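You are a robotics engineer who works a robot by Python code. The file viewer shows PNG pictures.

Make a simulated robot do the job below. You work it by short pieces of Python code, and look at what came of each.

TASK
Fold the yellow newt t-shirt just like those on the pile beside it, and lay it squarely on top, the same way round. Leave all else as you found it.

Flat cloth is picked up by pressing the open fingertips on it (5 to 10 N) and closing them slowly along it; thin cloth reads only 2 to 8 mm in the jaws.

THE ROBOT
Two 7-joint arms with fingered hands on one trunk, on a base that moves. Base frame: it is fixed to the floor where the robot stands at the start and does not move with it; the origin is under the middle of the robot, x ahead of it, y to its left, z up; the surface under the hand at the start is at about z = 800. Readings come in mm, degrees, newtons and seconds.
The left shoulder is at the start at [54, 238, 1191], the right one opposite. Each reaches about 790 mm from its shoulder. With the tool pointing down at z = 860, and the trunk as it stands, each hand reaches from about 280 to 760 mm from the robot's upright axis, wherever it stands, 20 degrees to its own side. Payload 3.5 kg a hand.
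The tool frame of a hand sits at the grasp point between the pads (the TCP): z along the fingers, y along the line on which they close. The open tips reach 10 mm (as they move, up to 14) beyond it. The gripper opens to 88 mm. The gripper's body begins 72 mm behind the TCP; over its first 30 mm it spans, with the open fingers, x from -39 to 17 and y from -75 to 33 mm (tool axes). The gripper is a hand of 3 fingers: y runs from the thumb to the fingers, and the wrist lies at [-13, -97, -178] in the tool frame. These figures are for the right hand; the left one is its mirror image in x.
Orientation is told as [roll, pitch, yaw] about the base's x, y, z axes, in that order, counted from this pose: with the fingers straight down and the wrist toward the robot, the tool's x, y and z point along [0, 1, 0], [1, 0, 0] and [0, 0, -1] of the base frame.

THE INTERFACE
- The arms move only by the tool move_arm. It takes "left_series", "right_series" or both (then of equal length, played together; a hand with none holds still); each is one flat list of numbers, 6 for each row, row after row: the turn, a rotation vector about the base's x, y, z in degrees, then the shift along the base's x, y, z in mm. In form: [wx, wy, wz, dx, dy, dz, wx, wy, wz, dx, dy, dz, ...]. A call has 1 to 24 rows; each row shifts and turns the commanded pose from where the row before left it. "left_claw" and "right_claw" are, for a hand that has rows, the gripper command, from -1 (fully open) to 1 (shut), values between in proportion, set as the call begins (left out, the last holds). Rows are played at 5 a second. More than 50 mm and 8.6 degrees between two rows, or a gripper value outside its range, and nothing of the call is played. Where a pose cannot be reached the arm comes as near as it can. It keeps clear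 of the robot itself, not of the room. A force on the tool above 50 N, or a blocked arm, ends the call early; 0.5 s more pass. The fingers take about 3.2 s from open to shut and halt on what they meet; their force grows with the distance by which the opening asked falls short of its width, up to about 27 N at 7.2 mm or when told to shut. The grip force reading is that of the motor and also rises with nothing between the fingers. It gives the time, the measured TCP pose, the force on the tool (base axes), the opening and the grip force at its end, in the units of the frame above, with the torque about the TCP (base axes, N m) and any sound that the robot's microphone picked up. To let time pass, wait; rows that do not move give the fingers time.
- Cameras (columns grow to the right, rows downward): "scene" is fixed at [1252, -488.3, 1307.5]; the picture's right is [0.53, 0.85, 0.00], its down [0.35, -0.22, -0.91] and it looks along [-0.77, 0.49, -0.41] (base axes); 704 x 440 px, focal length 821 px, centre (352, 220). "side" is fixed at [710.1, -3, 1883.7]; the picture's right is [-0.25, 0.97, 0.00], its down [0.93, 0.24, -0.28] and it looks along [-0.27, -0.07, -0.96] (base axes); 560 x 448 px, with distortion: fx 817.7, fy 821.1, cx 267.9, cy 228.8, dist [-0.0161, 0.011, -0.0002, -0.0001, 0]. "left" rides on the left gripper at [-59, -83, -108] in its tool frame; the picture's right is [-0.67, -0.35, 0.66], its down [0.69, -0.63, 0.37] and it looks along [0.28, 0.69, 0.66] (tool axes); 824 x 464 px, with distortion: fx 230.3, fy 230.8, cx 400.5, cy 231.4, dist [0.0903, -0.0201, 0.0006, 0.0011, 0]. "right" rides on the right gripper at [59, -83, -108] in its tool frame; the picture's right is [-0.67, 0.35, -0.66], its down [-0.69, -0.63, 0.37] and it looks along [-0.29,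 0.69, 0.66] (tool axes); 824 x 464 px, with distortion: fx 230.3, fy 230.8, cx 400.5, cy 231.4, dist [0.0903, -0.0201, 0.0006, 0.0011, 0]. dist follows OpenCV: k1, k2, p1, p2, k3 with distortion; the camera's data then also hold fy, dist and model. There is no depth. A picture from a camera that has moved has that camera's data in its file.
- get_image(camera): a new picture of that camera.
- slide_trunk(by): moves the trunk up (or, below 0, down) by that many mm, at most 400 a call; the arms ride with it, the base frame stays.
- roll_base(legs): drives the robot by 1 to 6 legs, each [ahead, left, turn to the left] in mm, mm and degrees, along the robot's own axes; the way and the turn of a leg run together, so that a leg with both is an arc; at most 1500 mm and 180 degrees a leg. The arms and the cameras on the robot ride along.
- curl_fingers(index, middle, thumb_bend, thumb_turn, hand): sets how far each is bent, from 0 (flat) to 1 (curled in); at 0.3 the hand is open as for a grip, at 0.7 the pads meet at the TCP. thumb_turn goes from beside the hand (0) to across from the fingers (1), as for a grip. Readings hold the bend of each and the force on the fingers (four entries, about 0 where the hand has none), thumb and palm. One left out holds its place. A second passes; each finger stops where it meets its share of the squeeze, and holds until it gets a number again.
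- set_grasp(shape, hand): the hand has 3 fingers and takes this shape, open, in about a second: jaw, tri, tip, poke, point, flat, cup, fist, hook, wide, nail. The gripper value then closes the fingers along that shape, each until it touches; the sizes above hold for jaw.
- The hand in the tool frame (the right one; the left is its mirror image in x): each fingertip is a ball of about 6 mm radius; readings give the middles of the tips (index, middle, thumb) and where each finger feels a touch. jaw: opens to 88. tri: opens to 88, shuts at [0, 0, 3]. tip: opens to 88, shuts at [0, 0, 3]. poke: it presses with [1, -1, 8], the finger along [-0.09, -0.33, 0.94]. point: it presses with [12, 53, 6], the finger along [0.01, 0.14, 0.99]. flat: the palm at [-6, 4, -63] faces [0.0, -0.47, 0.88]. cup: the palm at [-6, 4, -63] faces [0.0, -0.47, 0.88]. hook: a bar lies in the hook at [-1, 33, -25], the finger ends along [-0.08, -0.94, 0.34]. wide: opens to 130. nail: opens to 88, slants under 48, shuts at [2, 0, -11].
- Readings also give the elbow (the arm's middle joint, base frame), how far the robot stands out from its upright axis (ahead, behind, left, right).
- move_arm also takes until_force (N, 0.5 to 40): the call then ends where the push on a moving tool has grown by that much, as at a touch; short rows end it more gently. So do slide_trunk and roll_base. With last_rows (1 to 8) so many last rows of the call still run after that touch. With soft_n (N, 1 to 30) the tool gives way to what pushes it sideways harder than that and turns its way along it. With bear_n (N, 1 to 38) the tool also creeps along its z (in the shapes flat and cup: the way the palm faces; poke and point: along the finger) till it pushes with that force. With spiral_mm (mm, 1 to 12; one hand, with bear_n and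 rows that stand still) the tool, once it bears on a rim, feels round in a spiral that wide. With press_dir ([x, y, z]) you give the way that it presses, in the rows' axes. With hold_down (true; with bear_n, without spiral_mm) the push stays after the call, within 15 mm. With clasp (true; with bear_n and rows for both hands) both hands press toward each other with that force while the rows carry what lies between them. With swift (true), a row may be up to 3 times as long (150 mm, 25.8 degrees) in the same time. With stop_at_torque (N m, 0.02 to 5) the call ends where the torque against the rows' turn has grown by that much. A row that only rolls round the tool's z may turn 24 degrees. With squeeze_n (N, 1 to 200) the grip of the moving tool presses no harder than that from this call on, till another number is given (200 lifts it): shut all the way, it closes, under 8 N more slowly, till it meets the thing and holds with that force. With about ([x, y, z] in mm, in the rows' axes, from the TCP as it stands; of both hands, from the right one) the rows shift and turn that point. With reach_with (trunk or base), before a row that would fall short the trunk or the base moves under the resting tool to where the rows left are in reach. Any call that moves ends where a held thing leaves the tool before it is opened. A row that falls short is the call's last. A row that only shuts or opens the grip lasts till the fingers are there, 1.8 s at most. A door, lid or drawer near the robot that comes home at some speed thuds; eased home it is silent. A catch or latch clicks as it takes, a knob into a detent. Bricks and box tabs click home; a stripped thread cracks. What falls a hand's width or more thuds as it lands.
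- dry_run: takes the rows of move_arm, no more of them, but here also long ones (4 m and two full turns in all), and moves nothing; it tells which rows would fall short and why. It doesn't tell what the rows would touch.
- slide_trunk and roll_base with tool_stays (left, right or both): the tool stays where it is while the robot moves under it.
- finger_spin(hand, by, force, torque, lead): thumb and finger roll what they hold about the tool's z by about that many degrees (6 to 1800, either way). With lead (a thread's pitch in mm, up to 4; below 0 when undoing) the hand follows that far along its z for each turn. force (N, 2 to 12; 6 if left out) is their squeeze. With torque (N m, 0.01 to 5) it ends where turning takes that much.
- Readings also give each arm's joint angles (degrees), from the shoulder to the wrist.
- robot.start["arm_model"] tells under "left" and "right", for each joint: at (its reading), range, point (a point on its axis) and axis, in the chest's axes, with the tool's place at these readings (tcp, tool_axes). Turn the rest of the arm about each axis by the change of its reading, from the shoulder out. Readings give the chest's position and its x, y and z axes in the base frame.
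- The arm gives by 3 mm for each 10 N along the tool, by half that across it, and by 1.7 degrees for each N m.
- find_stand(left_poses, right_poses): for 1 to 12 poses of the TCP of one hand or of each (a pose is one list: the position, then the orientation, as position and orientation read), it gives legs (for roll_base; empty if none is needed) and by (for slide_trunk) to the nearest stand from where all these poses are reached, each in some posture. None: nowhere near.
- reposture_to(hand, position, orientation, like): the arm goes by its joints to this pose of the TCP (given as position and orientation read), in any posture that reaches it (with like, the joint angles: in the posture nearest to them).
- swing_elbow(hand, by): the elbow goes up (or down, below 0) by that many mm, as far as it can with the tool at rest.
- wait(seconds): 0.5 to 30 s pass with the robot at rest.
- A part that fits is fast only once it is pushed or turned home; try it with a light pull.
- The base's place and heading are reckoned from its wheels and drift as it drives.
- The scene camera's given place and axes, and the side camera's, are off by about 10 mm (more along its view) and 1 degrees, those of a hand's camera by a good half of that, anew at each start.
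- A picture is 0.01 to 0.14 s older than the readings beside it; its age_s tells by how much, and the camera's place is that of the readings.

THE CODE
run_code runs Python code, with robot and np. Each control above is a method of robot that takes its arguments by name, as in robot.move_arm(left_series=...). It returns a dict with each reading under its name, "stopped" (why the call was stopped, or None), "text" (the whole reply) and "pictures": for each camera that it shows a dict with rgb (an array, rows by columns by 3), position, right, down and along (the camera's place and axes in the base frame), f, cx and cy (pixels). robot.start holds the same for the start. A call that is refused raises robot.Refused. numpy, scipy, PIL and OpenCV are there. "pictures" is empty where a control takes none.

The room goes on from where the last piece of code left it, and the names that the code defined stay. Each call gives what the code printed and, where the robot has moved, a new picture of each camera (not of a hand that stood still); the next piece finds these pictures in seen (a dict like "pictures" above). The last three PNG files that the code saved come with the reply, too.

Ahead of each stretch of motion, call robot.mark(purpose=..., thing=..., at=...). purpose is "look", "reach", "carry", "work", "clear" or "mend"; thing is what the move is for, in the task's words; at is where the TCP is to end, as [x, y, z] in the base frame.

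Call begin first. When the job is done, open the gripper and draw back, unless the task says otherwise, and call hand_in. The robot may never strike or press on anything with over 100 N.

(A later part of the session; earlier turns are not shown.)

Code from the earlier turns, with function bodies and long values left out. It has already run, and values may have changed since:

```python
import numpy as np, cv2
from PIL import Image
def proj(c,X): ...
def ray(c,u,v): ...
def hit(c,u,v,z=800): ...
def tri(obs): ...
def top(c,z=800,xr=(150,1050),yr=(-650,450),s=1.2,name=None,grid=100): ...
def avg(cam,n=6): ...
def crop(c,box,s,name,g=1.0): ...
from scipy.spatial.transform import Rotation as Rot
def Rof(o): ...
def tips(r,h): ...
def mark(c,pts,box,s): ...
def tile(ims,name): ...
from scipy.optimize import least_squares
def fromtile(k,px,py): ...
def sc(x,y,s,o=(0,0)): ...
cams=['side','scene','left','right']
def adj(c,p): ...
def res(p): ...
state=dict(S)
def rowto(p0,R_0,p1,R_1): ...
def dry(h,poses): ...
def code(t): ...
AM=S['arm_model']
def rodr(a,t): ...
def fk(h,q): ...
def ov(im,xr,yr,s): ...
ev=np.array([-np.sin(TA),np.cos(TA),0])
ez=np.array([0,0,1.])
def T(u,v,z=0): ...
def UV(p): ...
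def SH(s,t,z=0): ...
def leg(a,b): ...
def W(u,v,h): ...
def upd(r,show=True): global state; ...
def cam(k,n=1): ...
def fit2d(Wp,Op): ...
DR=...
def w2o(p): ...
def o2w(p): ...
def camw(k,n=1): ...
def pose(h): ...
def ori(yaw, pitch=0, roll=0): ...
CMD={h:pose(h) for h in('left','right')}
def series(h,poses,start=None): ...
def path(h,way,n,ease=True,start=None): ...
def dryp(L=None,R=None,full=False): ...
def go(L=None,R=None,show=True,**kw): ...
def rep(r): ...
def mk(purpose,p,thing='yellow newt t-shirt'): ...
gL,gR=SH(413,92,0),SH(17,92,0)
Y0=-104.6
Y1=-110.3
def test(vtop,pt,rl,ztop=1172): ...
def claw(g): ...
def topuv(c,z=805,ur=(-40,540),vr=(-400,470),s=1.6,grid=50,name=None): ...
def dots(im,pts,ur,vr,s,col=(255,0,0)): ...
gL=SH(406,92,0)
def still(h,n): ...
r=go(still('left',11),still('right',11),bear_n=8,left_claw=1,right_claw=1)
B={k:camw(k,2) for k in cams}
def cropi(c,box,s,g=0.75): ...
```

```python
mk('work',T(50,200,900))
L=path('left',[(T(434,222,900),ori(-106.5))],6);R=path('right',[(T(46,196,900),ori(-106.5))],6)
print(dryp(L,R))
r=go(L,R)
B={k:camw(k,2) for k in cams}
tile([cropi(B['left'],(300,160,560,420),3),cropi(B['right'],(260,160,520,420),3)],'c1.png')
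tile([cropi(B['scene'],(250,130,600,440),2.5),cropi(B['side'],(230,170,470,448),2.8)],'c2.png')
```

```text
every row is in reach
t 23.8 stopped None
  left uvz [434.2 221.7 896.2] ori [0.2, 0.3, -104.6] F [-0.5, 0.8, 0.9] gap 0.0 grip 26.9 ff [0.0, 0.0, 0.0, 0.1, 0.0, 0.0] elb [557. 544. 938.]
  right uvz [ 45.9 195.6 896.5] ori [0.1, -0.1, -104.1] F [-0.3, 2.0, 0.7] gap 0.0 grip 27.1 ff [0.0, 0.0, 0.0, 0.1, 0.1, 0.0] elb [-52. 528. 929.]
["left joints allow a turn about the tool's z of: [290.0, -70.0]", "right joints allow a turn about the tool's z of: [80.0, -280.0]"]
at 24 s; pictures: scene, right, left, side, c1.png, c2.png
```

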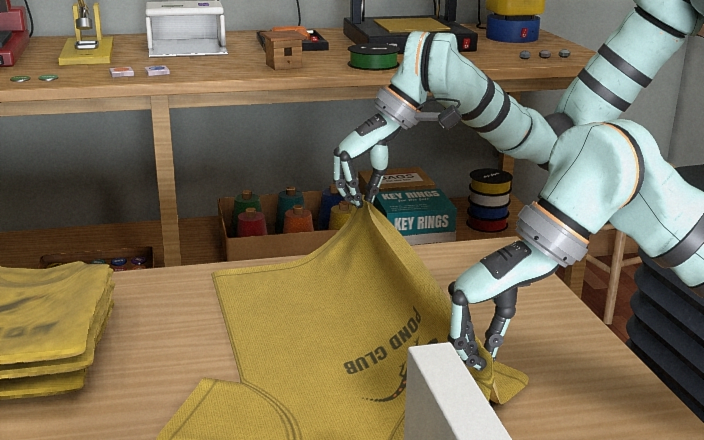

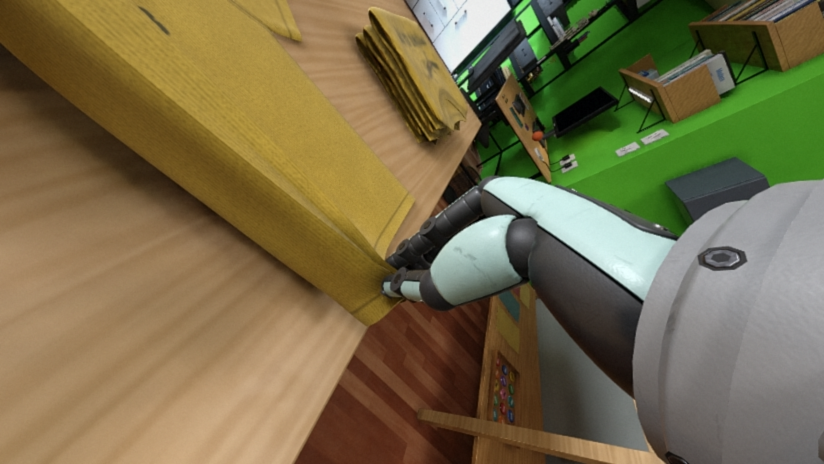

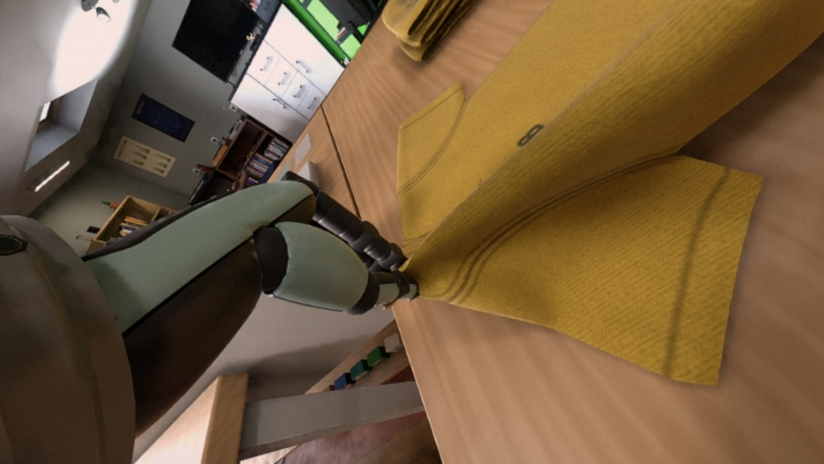

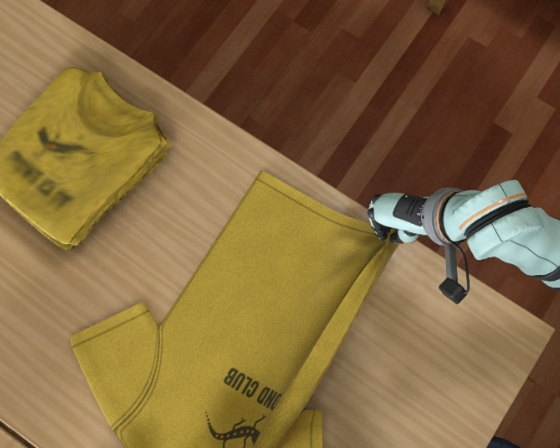

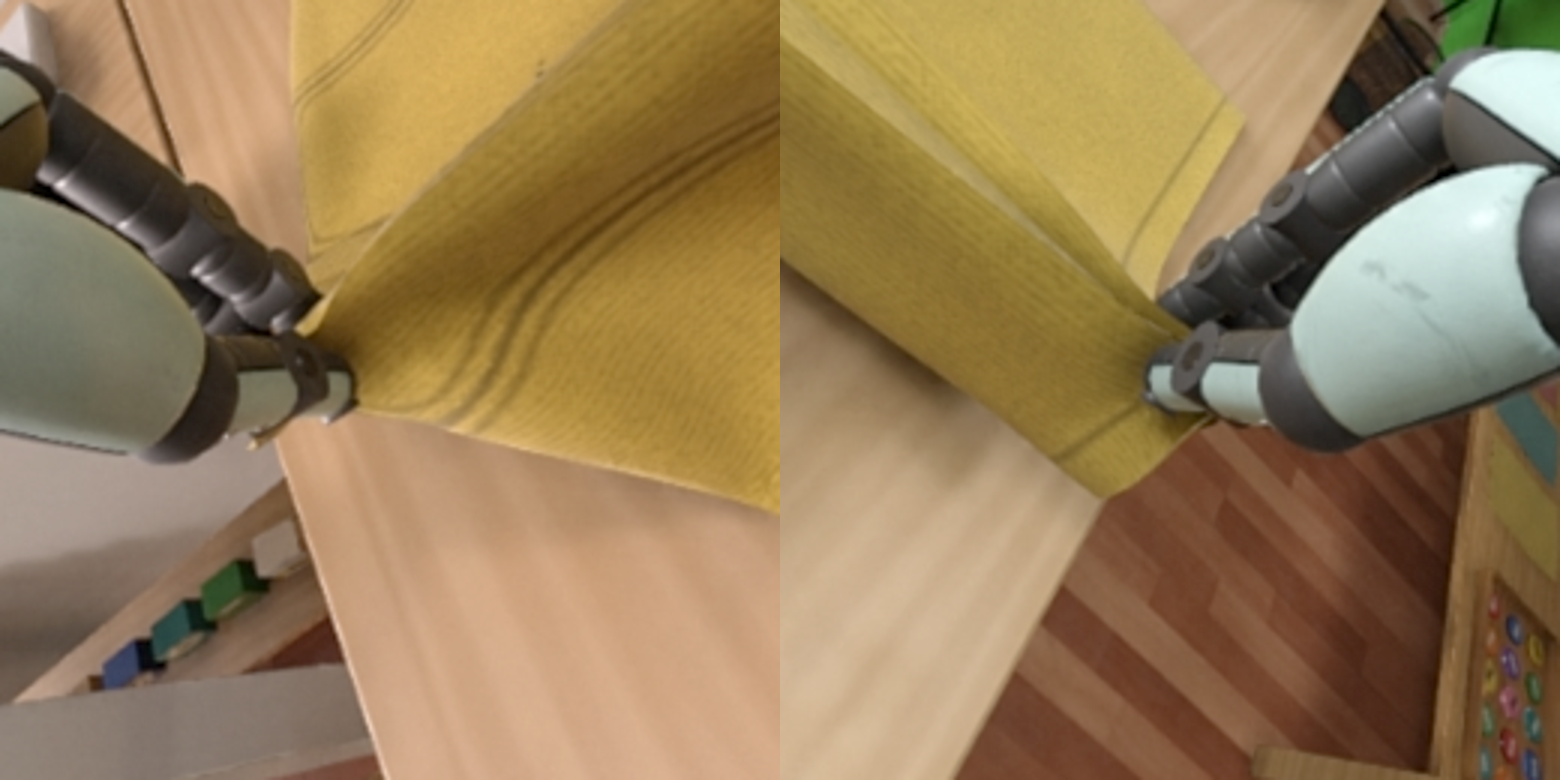

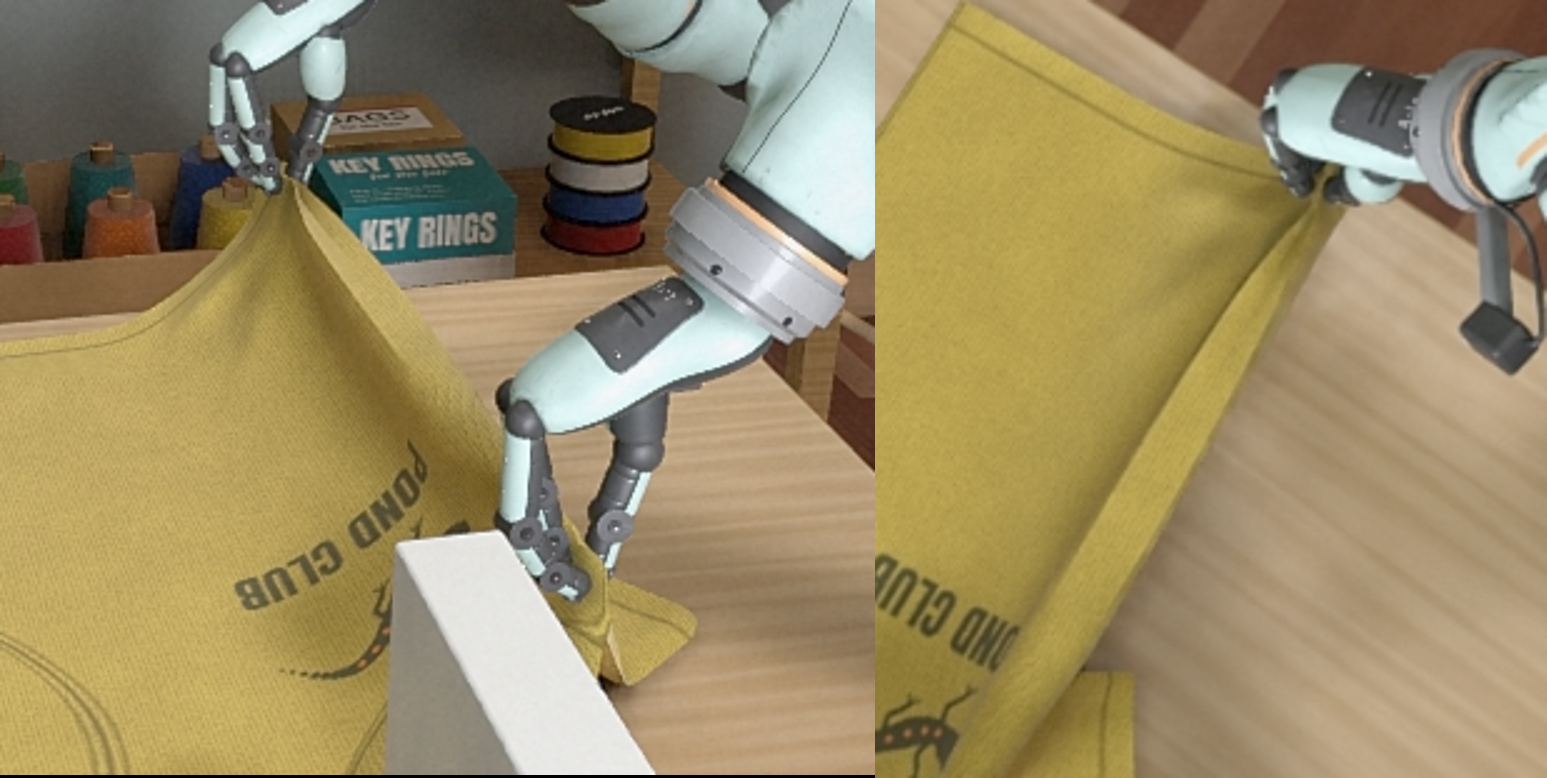

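```python
def sync():
    for h in('left','right'):CMD[h]=pose(h)
sync()
def ik(h,p,R,q0,sw=None):
    # p,R in world; returns joints nearest q0
    cp=np.array(state['chest position']);cR=np.array(state['chest axes']).T
    pt=cR.T@(w2o(p)-cp);Rt=cR.T@DR@R;rg=np.array(AM[h]['range']);q=np.array(q0,float)
    def f(q):
        a,b,pts,_=fk(h,q);return np.r_[a-pt,200*Rot.from_matrix(b@Rt.T).as_rotvec(),0.02*(q-q0)]
    s=least_squares(f,np.clip(q,rg[:,0]+.1,rg[:,1]-.1),bounds=(rg[:,0],rg[:,1]))
    return s.x,np.linalg.norm(s.fun[:6]),o2w(cp+fk(h,s.x)[2]@cR.T)
uL,uR=443,50
def liftlay(vt,pt,zt=1168):
    L=path('left',[(T(439,250,1030),ori(Y1+1,pt*.5)),(T(uL,320,1140),ori(Y1,pt)),(T(uL,vt,zt),ori(Y1,pt))],18)
    R=path('right',[(T(48,240,1030),ori(Y1+1,pt*.5)),(T(uR,320,1140),ori(Y1,pt)),(T(uR,vt,zt),ori(Y1,pt))],18)
    return L,R
for vt,pt in[(400,-10),(400,-15),(385,-8),(380,0)]:
    L,R=liftlay(vt,pt);print(vt,pt,dryp(L,R))
    for h,Q in(('left',L),('right',R)):
        q=np.array(state[h+'_joint angles'])
        for p,R_ in Q:q,e,pts=ik(h,p,R_,q)
        print('  ',h,q.round(),round(e,1),UV(pts[3]).round())
```

```text
400 -10 every row is in reach
   left [  78.   68.  -27.  136.  149. -144.  135.] 0.0 [ 711.  492. 1230.]
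   right [ 121.  -23.   82.  138.  -21. -164.  -10.] 56.3 [ 228.  457. 1265.]
400 -15 every row is in reach
   left [170. -23. 144. 131. -80. -88. -37.] 10.5 [ 236.  607. 1385.]
   right [ 120.  -23.   83.  134.  -24. -164.   -8.] 54.6 [ 228.  456. 1264.]
385 -8 every row is in reach
   left [  49.  -23.    3.  142.   25. -164.   44.] 116.4 [347. 511. 991.]
   right [ 119.  -23.   82.  136.  -17. -164.   -8.] 56.4 [ 227.  454. 1259.]
380 0 every row is in reach
   left [  74.   65.  -23.  139.  140. -147.  135.] 0.0 [ 708.  487. 1209.]
   right [  55.  -23.    9.  144.   17. -164.   39.] 98.6 [ 166.  485. 1010.]
at 24 s; pictures: scene, side
```

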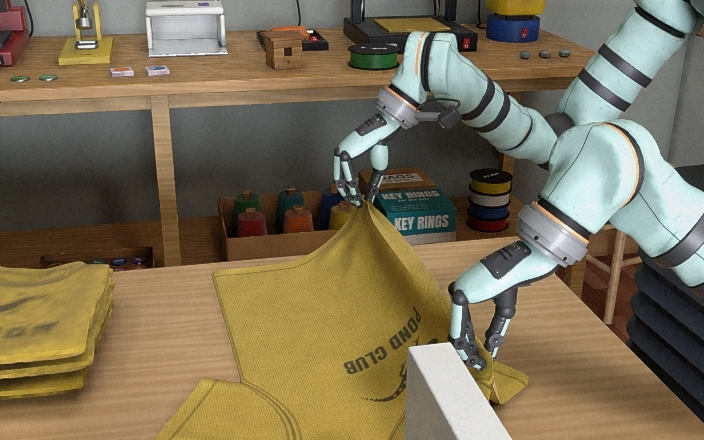

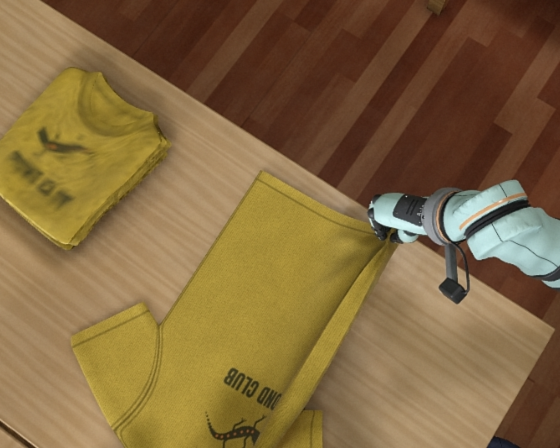

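```python
L,R=liftlay(392,-6,1165);print(dryp(L,R))
mk('work',R[-1][0])
r=go(L,R)
print(r['left_joint angles'],r['right_joint angles'])
```

```text
every row is in reach
t 28.0 stopped None
  left uvz [ 443.6  392.8 1165.7] ori [-0.2, 5.9, -108.2] F [-2.3, 2.5, -0.2] gap 0.0 grip 27.0 ff [0.0, 0.1, 0.1, 0.0, 0.1, 0.0] elb [ 720.  507. 1243.]
  right uvz [  49.4  392.6 1165.2] ori [-0.4, 5.9, -108.6] F [0.7, 2.4, -0.3] gap 0.0 grip 27.0 ff [0.1, 0.0, 0.0, 0.1, 0.0, 0.0] elb [-231.  489. 1255.]
["left joints allow a turn about the tool's z of: [90.0, -80.0]", "right joints allow a turn about the tool's z of: [80.0, -90.0]"]
[79.6, 71.9, -30.1, 138.0, 139.3, -133.9, 127.7] [78.3, 79.0, -27.7, 141.8, 143.3, -133.6, 131.7]
at 28 s; pictures: scene, right, left, side
```

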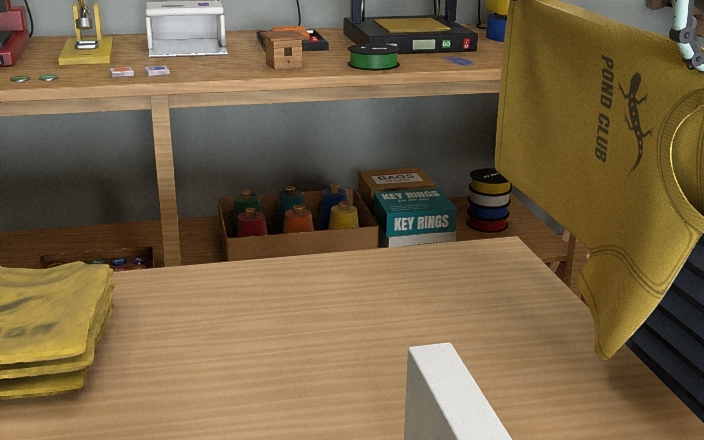

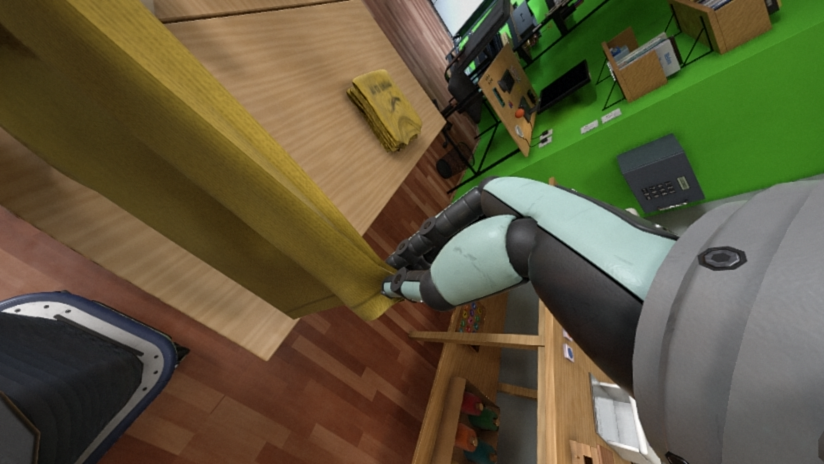

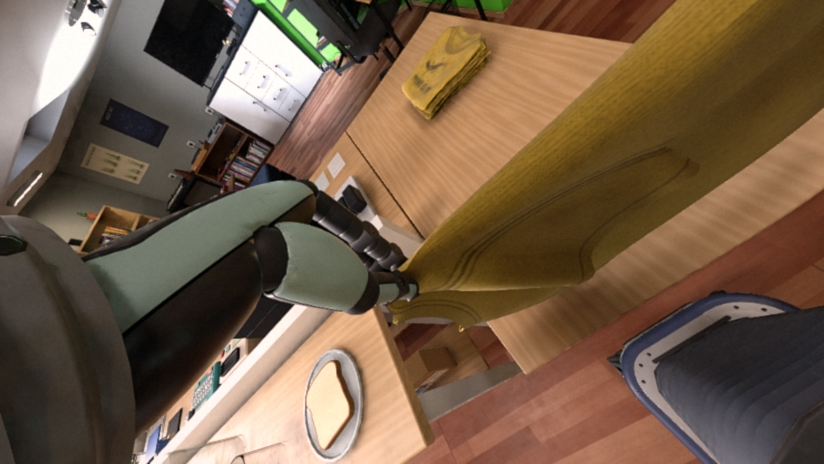

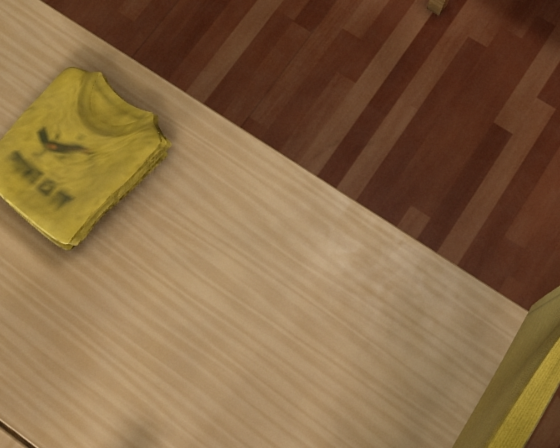

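```python
B={k:camw(k,2) for k in cams}
def hitv(c,u,v,v0):
    d=ray(c,u,v);return UV(c['position']+d*(v0-c['position']@ev)/(d@ev))
for n,p in dict(tip=(605,360),hem=(497,171),pit=(590,248),low=(580,288)).items():print(n,hitv(B['scene'],*p,392).round())
def layway(u,uend):
    return [(T(u,360,1135),ori(Y1,-5)),(T(u,270,1055),ori(Y1,-3)),(T(u,185,970),ori(Y1,0))]
L=path('left',layway(uL,uL),16);R=path('right',layway(uR,uR),16)
L2=path('left',[(T(uL,110,885),ori(Y1)),(T(uL,48,815),ori(Y1))],8,start=L[-1]);R2=path('right',[(T(uR,110,885),ori(Y1)),(T(uR,48,815),ori(Y1))],8,start=R[-1])
t=dryp(L+L2,R+R2);print(t)
if 'every row' in t:
    mk('work',R2[-1][0]);r=go(L,R)
```

```text
tip [372. 392. 828.]
hem [ 39. 392. 921.]
pit [310. 392. 931.]
low [301. 392. 877.]
every row is in reach
t 34.0 stopped None
  left uvz [443.6 185.7 970.4] ori [-0.1, 0.0, -108.2] F [-0.8, 1.6, -0.5] gap 0.0 grip 27.4 ff [0.0, 0.0, 0.0, 0.1, 0.0, 0.0] elb [ 616.  484. 1017.]
  right uvz [ 49.8 184.8 969.7] ori [0.0, -0.2, -108.4] F [0.9, 2.5, 0.2] gap 0.0 grip 26.8 ff [0.1, 0.0, 0.0, 0.0, 0.1, 0.0] elb [-136.  470. 1013.]
["left joints allow a turn about the tool's z of: [140.0, -90.0]", "right joints allow a turn about the tool's z of: [90.0, -150.0]"]
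at 34 s; pictures: scene, right, left, side
```

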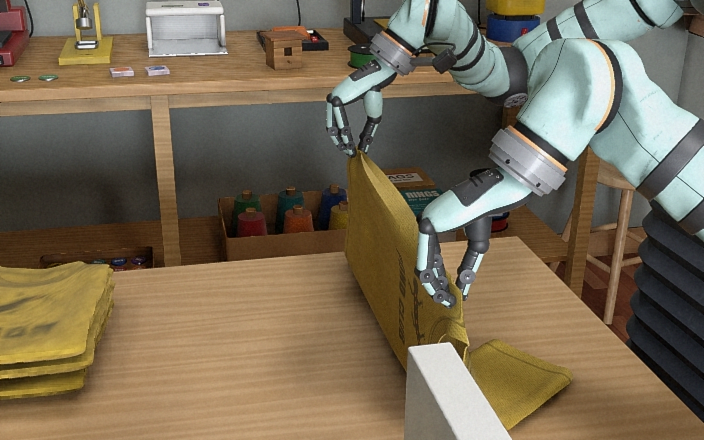

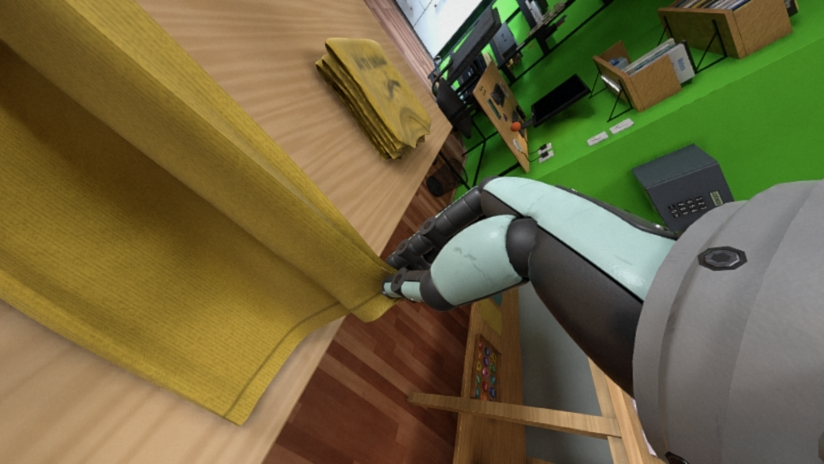

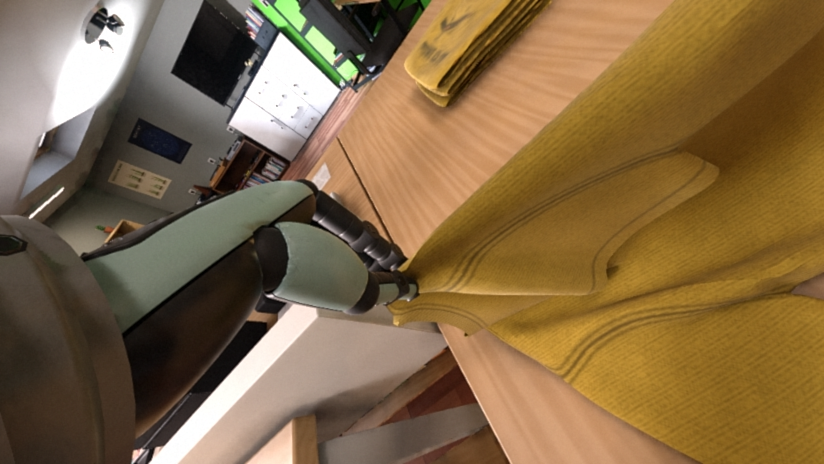

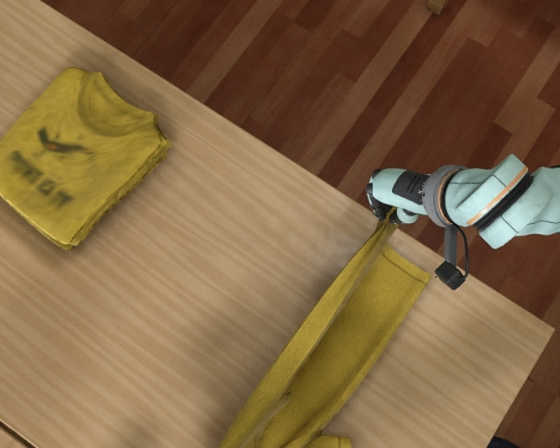

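```python
B={k:camw(k,2) for k in cams}
print('hem corner',UV(hit(B['side'],431,277,803)).round(),UV(hit(B['right'],242,426,803)).round(),'sleeve tip',UV(hit(B['scene'],572,378,803)).round(),UV(hit(B['scene'],497,340,803)).round())
ur,vr=(-30,530),(100,450)
tile([topuv(B[k],z=803,ur=ur,vr=vr,s=1.6) for k in('side','left','right')],'c1.png')
for v,pt in[(40,0),(30,0),(20,0),(20,5),(10,8),(0,10)]:
    print(v,pt,dryp(path('left',[(T(uL,110,905),ori(Y1,pt/2)),(T(uL,v,815),ori(Y1,pt))],10),path('right',[(T(uR,110,905),ori(Y1,pt/2)),(T(uR,v,815),ori(Y1,pt))],10))[:230])
```

```text
hem corner [ 34. 276. 803.] [ 30. 274. 803.] sleeve tip [363. 361. 803.] [275. 310. 803.]
40 0 every row is in reach
30 0 left hand would fall short: row 10 (row 10: the arm is stretched; short by 7.0 mm and 0.0 degrees; the last pose is in reach with the trunk moved by -100.0 mm; with reach_with the robot looks for a place from which the rows are in
20 0 left hand would fall short: row 9, 10 (row 9: the arm is stretched; short by 3.0 mm and 0.0 degrees; the last pose is in reach with the trunk moved by -100.0 mm; with reach_with the robot looks for a place from which the rows are 
20 5 left hand would fall short: row 10 (row 10: the arm is stretched; short by 5.0 mm and 0.0 degrees; the last pose is in reach with the trunk moved by -100.0 mm; with reach_with the robot looks for a place from which the rows are in
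10 8 left hand would fall short: row 10 (row 10: the arm is stretched; short by 9.0 mm and 0.0 degrees; the last pose is in reach with the trunk moved by -100.0 mm; with reach_with the robot looks for a place from which the rows are in
0 10 left hand would fall short: row 10 (row 10: the arm is stretched; short by 15.0 mm and 0.0 degrees; the last pose is in reach with the trunk moved by -100.0 mm; with reach_with the robot looks for a place from which the rows are i
at 34 s; pictures: scene, side, c1.png
```

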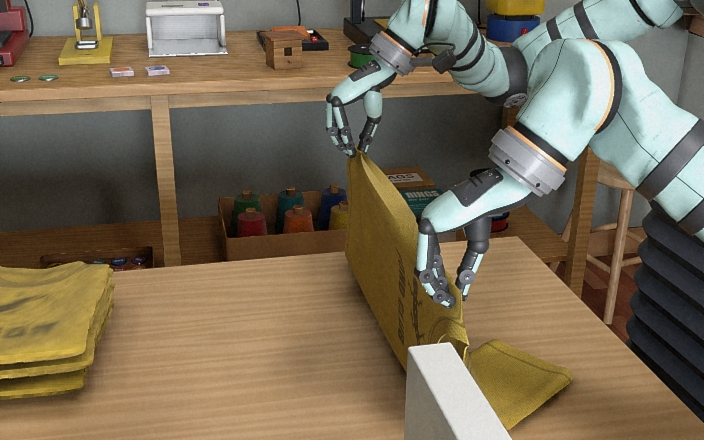

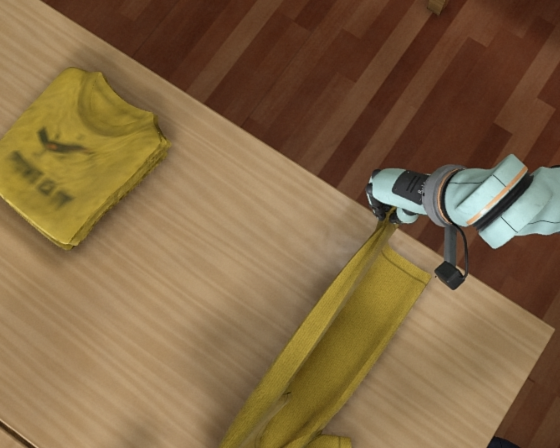

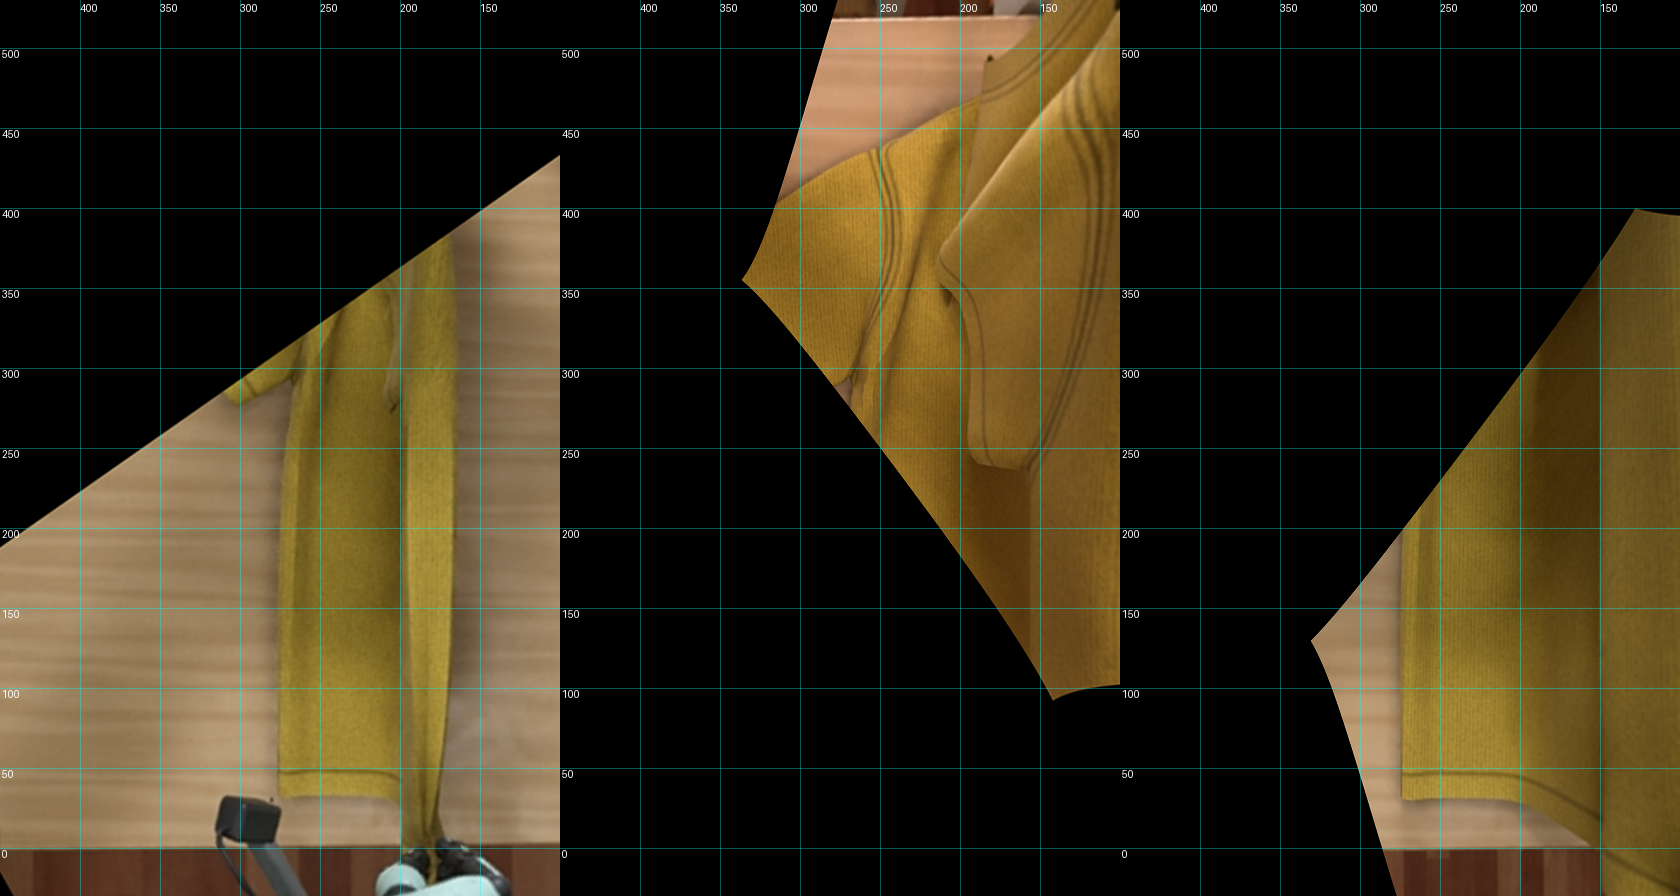

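```python
def fin(u): return [(T(u,135,945),ori(Y1,1)),(T(u,75,880),ori(Y1,3)),(T(u,27,818),ori(Y1,6))]
L=path('left',fin(uL),14);R=path('right',fin(uR),14)
t=dryp(L,R);print(t)
r=go(L,R)
B={k:camw(k,2) for k in cams}
ur,vr=(-30,530),(-30,420)
tile([topuv(B[k],z=805,ur=ur,vr=vr,s=1.5) for k in('side','scene')],'c1.png')
```

```text
every row is in reach
t 38.6 stopped None
  left uvz [443.9  28.  818.1] ori [-0.1, -6.2, -108.1] F [-2.4, 0.8, 1.3] gap 0.0 grip 27.1 ff [0.0, 0.0, 0.1, 0.1, 0.0, 0.0] elb [ 507.  422. 1057.]
  right uvz [ 49.   27.1 818.8] ori [-0.3, -6.0, -108.4] F [0.7, 2.8, 2.7] gap 0.0 grip 26.4 ff [0.0, 0.1, 0.1, 0.1, 0.0, 0.0] elb [ -46.  418. 1031.]
["left joints allow a turn about the tool's z of: [10.0, -20.0]", "right joints allow a turn about the tool's z of: [40.0, -30.0]"]
at 39 s; pictures: scene, right, left, side, c1.png
```

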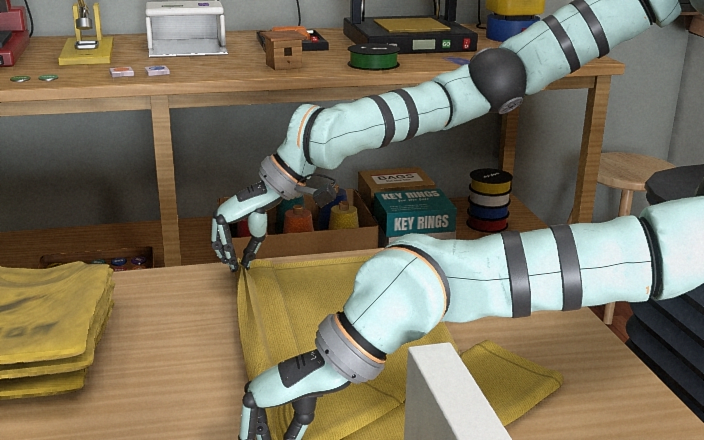

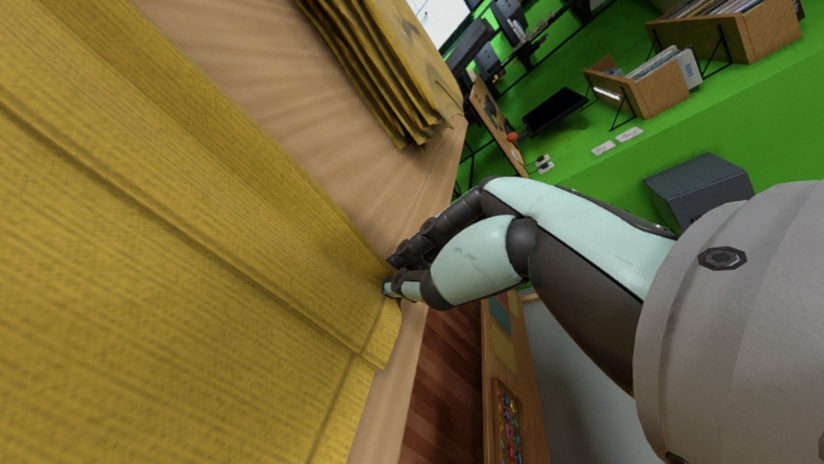

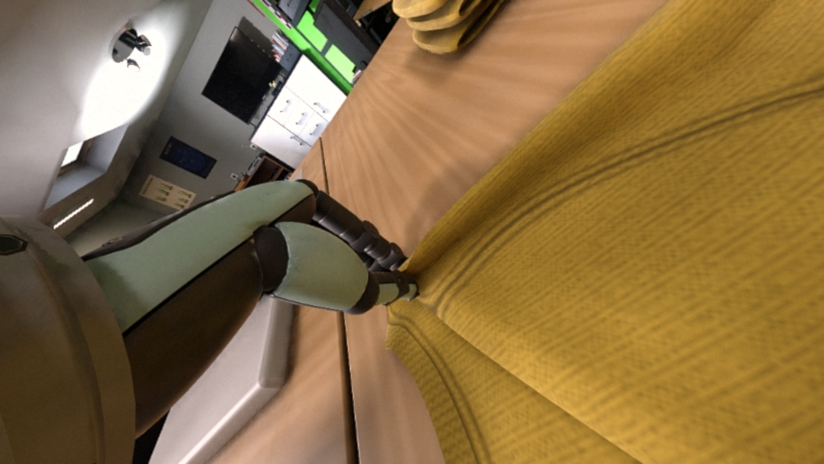

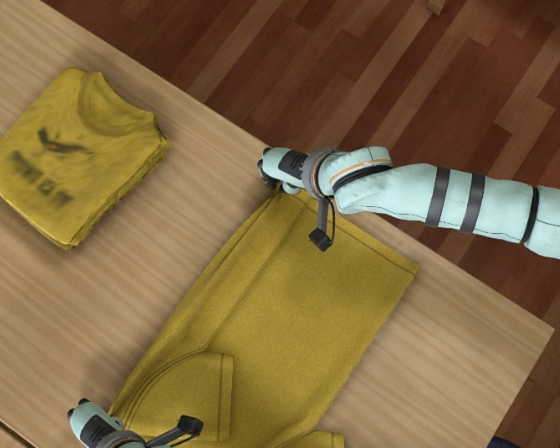

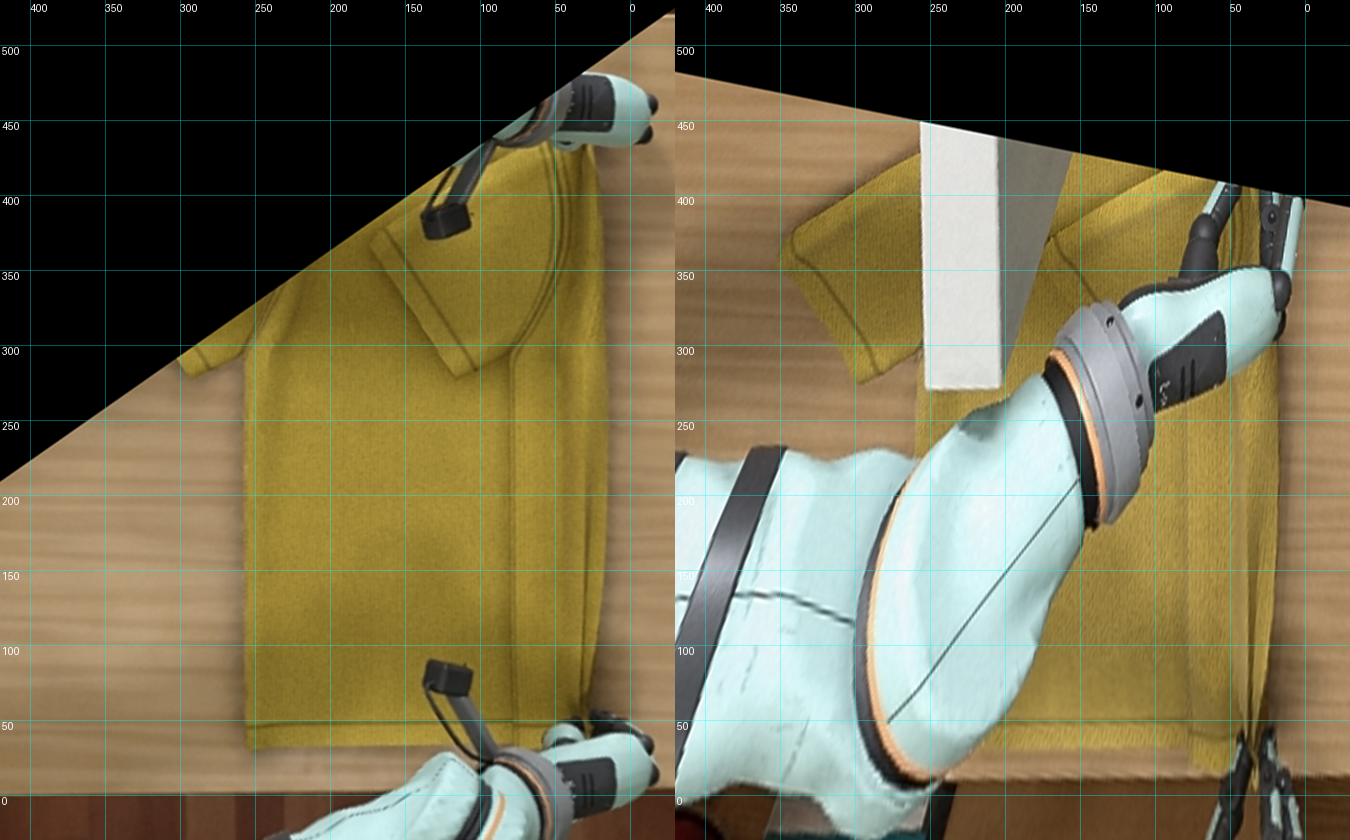

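```python
mk('clear',T(uR,40,870))
L=[(T(uL,26,819),ori(Y1,7)),(T(uL,24,820),ori(Y1,8)),(T(uL,23,821),ori(Y1,9)),(T(uL,23,822),ori(Y1,9)),(T(uL,23,823),ori(Y1,9)),(T(uL,24,832),ori(Y1,9)),(T(uL,28,850),ori(Y1,8))]
R=[(T(uR,UV(p)[1],p[2]),o) for p,o in L]
L2=path('left',[(T(425,110,895),ori(Y1,4)),(T(375,280,880),ori(Y1)),(T(355,322,850),ori(Y1))],12,start=L[-1])
R2=path('right',[(T(uR,90,885),ori(Y1,4)),(T(50,205,875),ori(Y1)),(T(50,236,850),ori(Y1))],12,start=R[-1])
t=dryp(L+L2,R+R2);print(t)
r=go(L,R,left_claw=claw(32),right_claw=claw(32))
mk('reach',R2[-1][0])
r=go(L2,R2)
B={k:camw(k,2) for k in cams}
ur,vr=(-30,530),(-30,420)
tile([topuv(B[k],z=805,ur=ur,vr=vr,s=1.5) for k in('side','left')],'c1.png')
```

```text
every row is in reach
t 40.5 stopped None
  left uvz [444.2  29.8 850.2] ori [0.1, -8.3, -108.1] F [-0.1, 0.6, 0.1] gap 32.0 grip 0.0 ff [0.1, 0.0, 0.0, 0.1, 0.0, 0.0] elb [ 531.  431. 1047.]
  right uvz [ 48.9  28.1 849.8] ori [-0.1, -7.9, -108.5] F [0.1, 2.8, 2.1] gap 33.1 grip 0.1 ff [0.0, 0.0, 0.1, 0.0, 0.0, 0.0] elb [ -60.  422. 1029.]
["left joints allow a turn about the tool's z of: [20.0, -40.0]", "right joints allow a turn about the tool's z of: [50.0, -50.0]"]
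t 44.1 stopped None
  left uvz [356.1 322.7 850.2] ori [0.0, 0.1, -108.4] F [0.0, -0.9, 0.3] gap 32.0 grip 0.1 ff [0.0, 0.0, 0.0, 0.0, 0.0, 0.0] elb [578. 587. 923.]
  right uvz [ 49.6 236.  850. ] ori [-0.1, 0.1, -108.5] F [0.7, 2.6, 0.3] gap 33.1 grip 0.1 ff [0.0, 0.1, 0.0, 0.1, 0.1, 0.0] elb [-143.  547.  958.]
["left joints allow a turn about the tool's z of: [310.0, -40.0]", "right joints allow a turn about the tool's z of: [90.0, -290.0]"]
at 44 s; pictures: scene, right, left, side, c1.png
```

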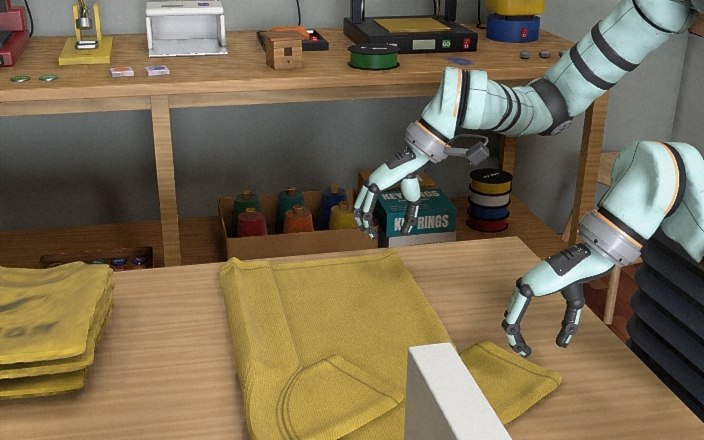

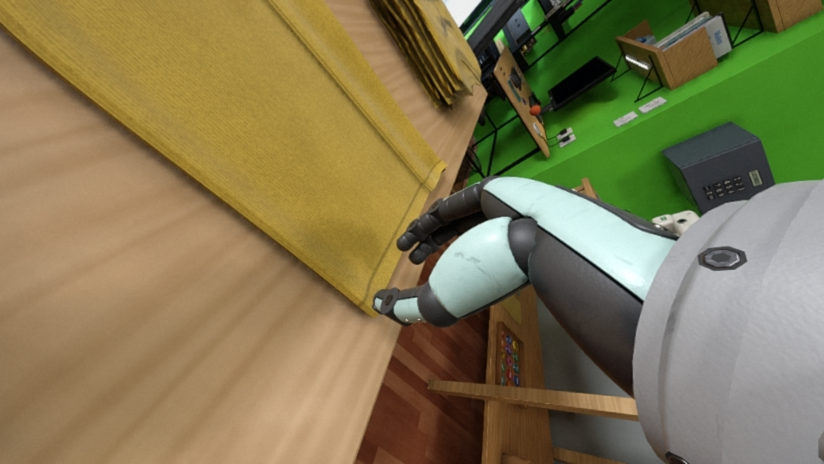

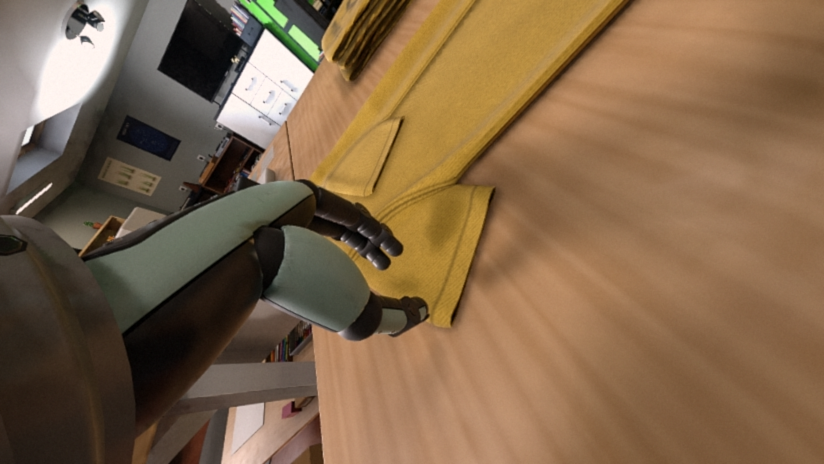

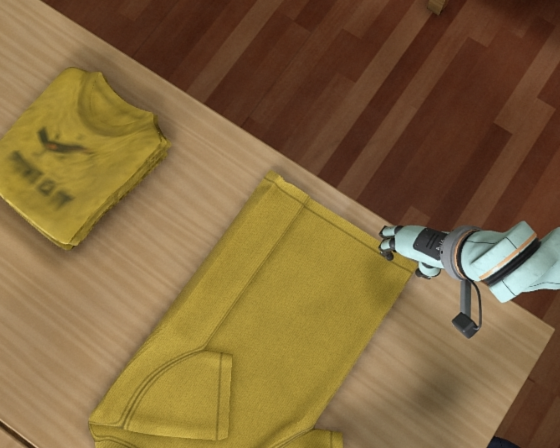

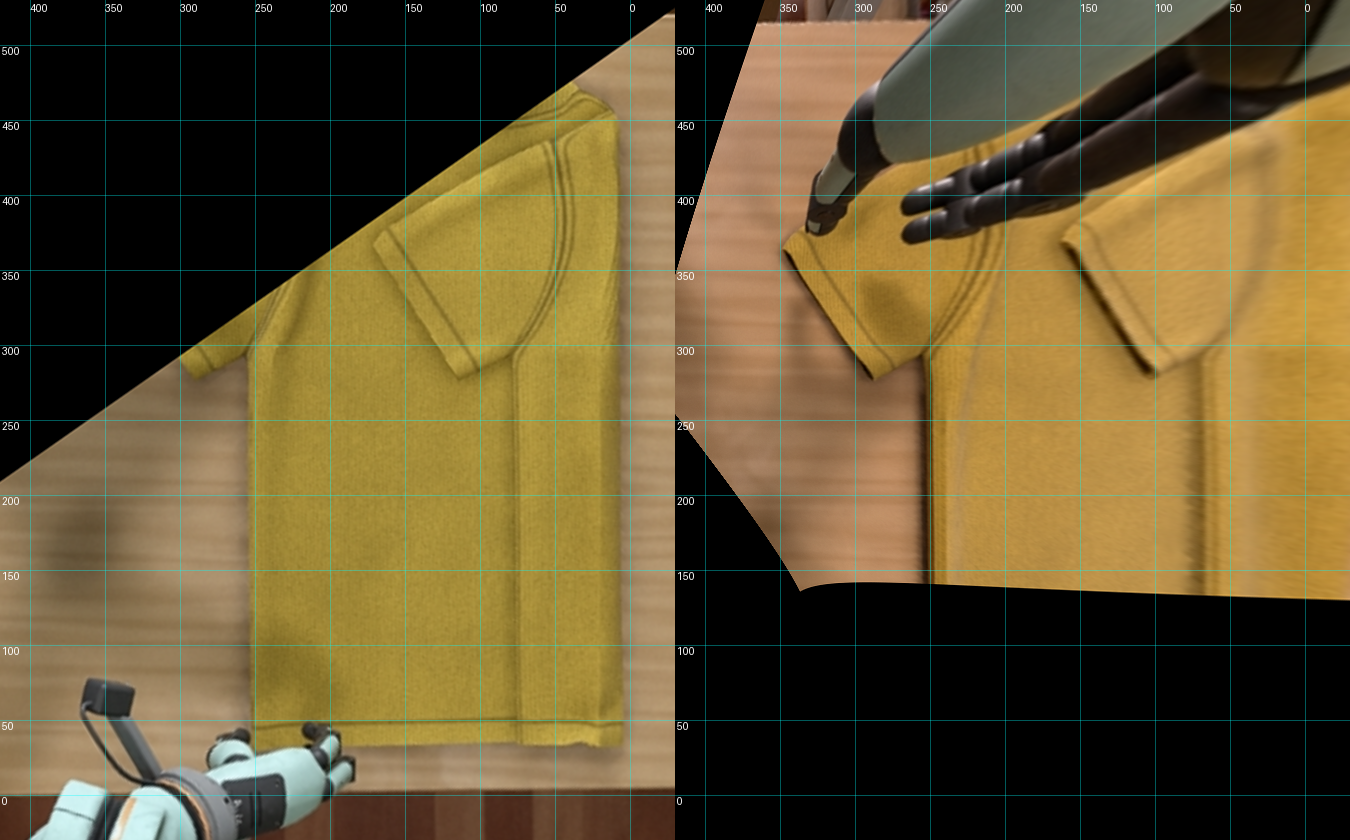

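```python
print('hem corner by right cam',UV(hit(B['right'],375,318,804)).round(1),UV(hit(B['right'],200,185,804)).round(1),UV(hit(B['right'],100,107,804)).round(1))
sync()
pL,pR=T(359,322),T(50,235)
mk('reach',pR+811*ez)
go(path('left',[(pL+814*ez,ori(Y1))],4),path('right',[(pR+814*ez,ori(Y1))],4),left_claw=claw(21),right_claw=claw(21),show=False)
r=go(still('left',6),still('right',6),bear_n=8)
print(r['left_fingertips'],r['right_fingertips'])
B={k:camw(k,2) for k in cams}
u1,v1=(290,420),(250,380);u2,v2=(0,130),(170,300)
tile([dots(topuv(B['left'],z=804,ur=u1,vr=v1,s=5),[UV(o2w(p)) for p in tips(state,'left')],u1,v1,5),dots(topuv(B['right'],z=804,ur=u2,vr=v2,s=5),[UV(o2w(p)) for p in tips(state,'right')],u2,v2,5)],'c1.png')
```

```text
hem corner by right cam [ 25.6 246.7 804. ] [162.2 250.4 804. ] [212.  250.3 804. ]
t 47.1 stopped None
  left uvz [359.2 321.9 812.4] ori [0.0, -0.3, -108.3] F [-1.6, -0.4, 9.0] gap 21.1 grip 0.0 ff [0.1, 0.1, 0.0, 0.1, 0.0, 0.0] elb [589. 596. 924.]
  right uvz [ 49.8 235.6 810.9] ori [0.0, -0.2, -108.5] F [0.2, 1.9, 8.5] gap 22.2 grip 0.1 ff [0.0, 0.0, 0.0, 0.0, 0.0, 0.1] elb [-140.  556.  951.]
["left joints allow a turn about the tool's z of: [300.0, -50.0]", "right joints allow a turn about the tool's z of: [90.0, -280.0]"]
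[[-5.2, 16.3, 2.6], [9.0, 15.9, 2.8], [-0.5, -17.4, 1.9]] [[5.3, 16.3, 3.2], [-9.1, 15.8, 3.4], [0.1, -17.0, 2.2]]
at 47 s; pictures: scene, right, left, side, c1.png
```

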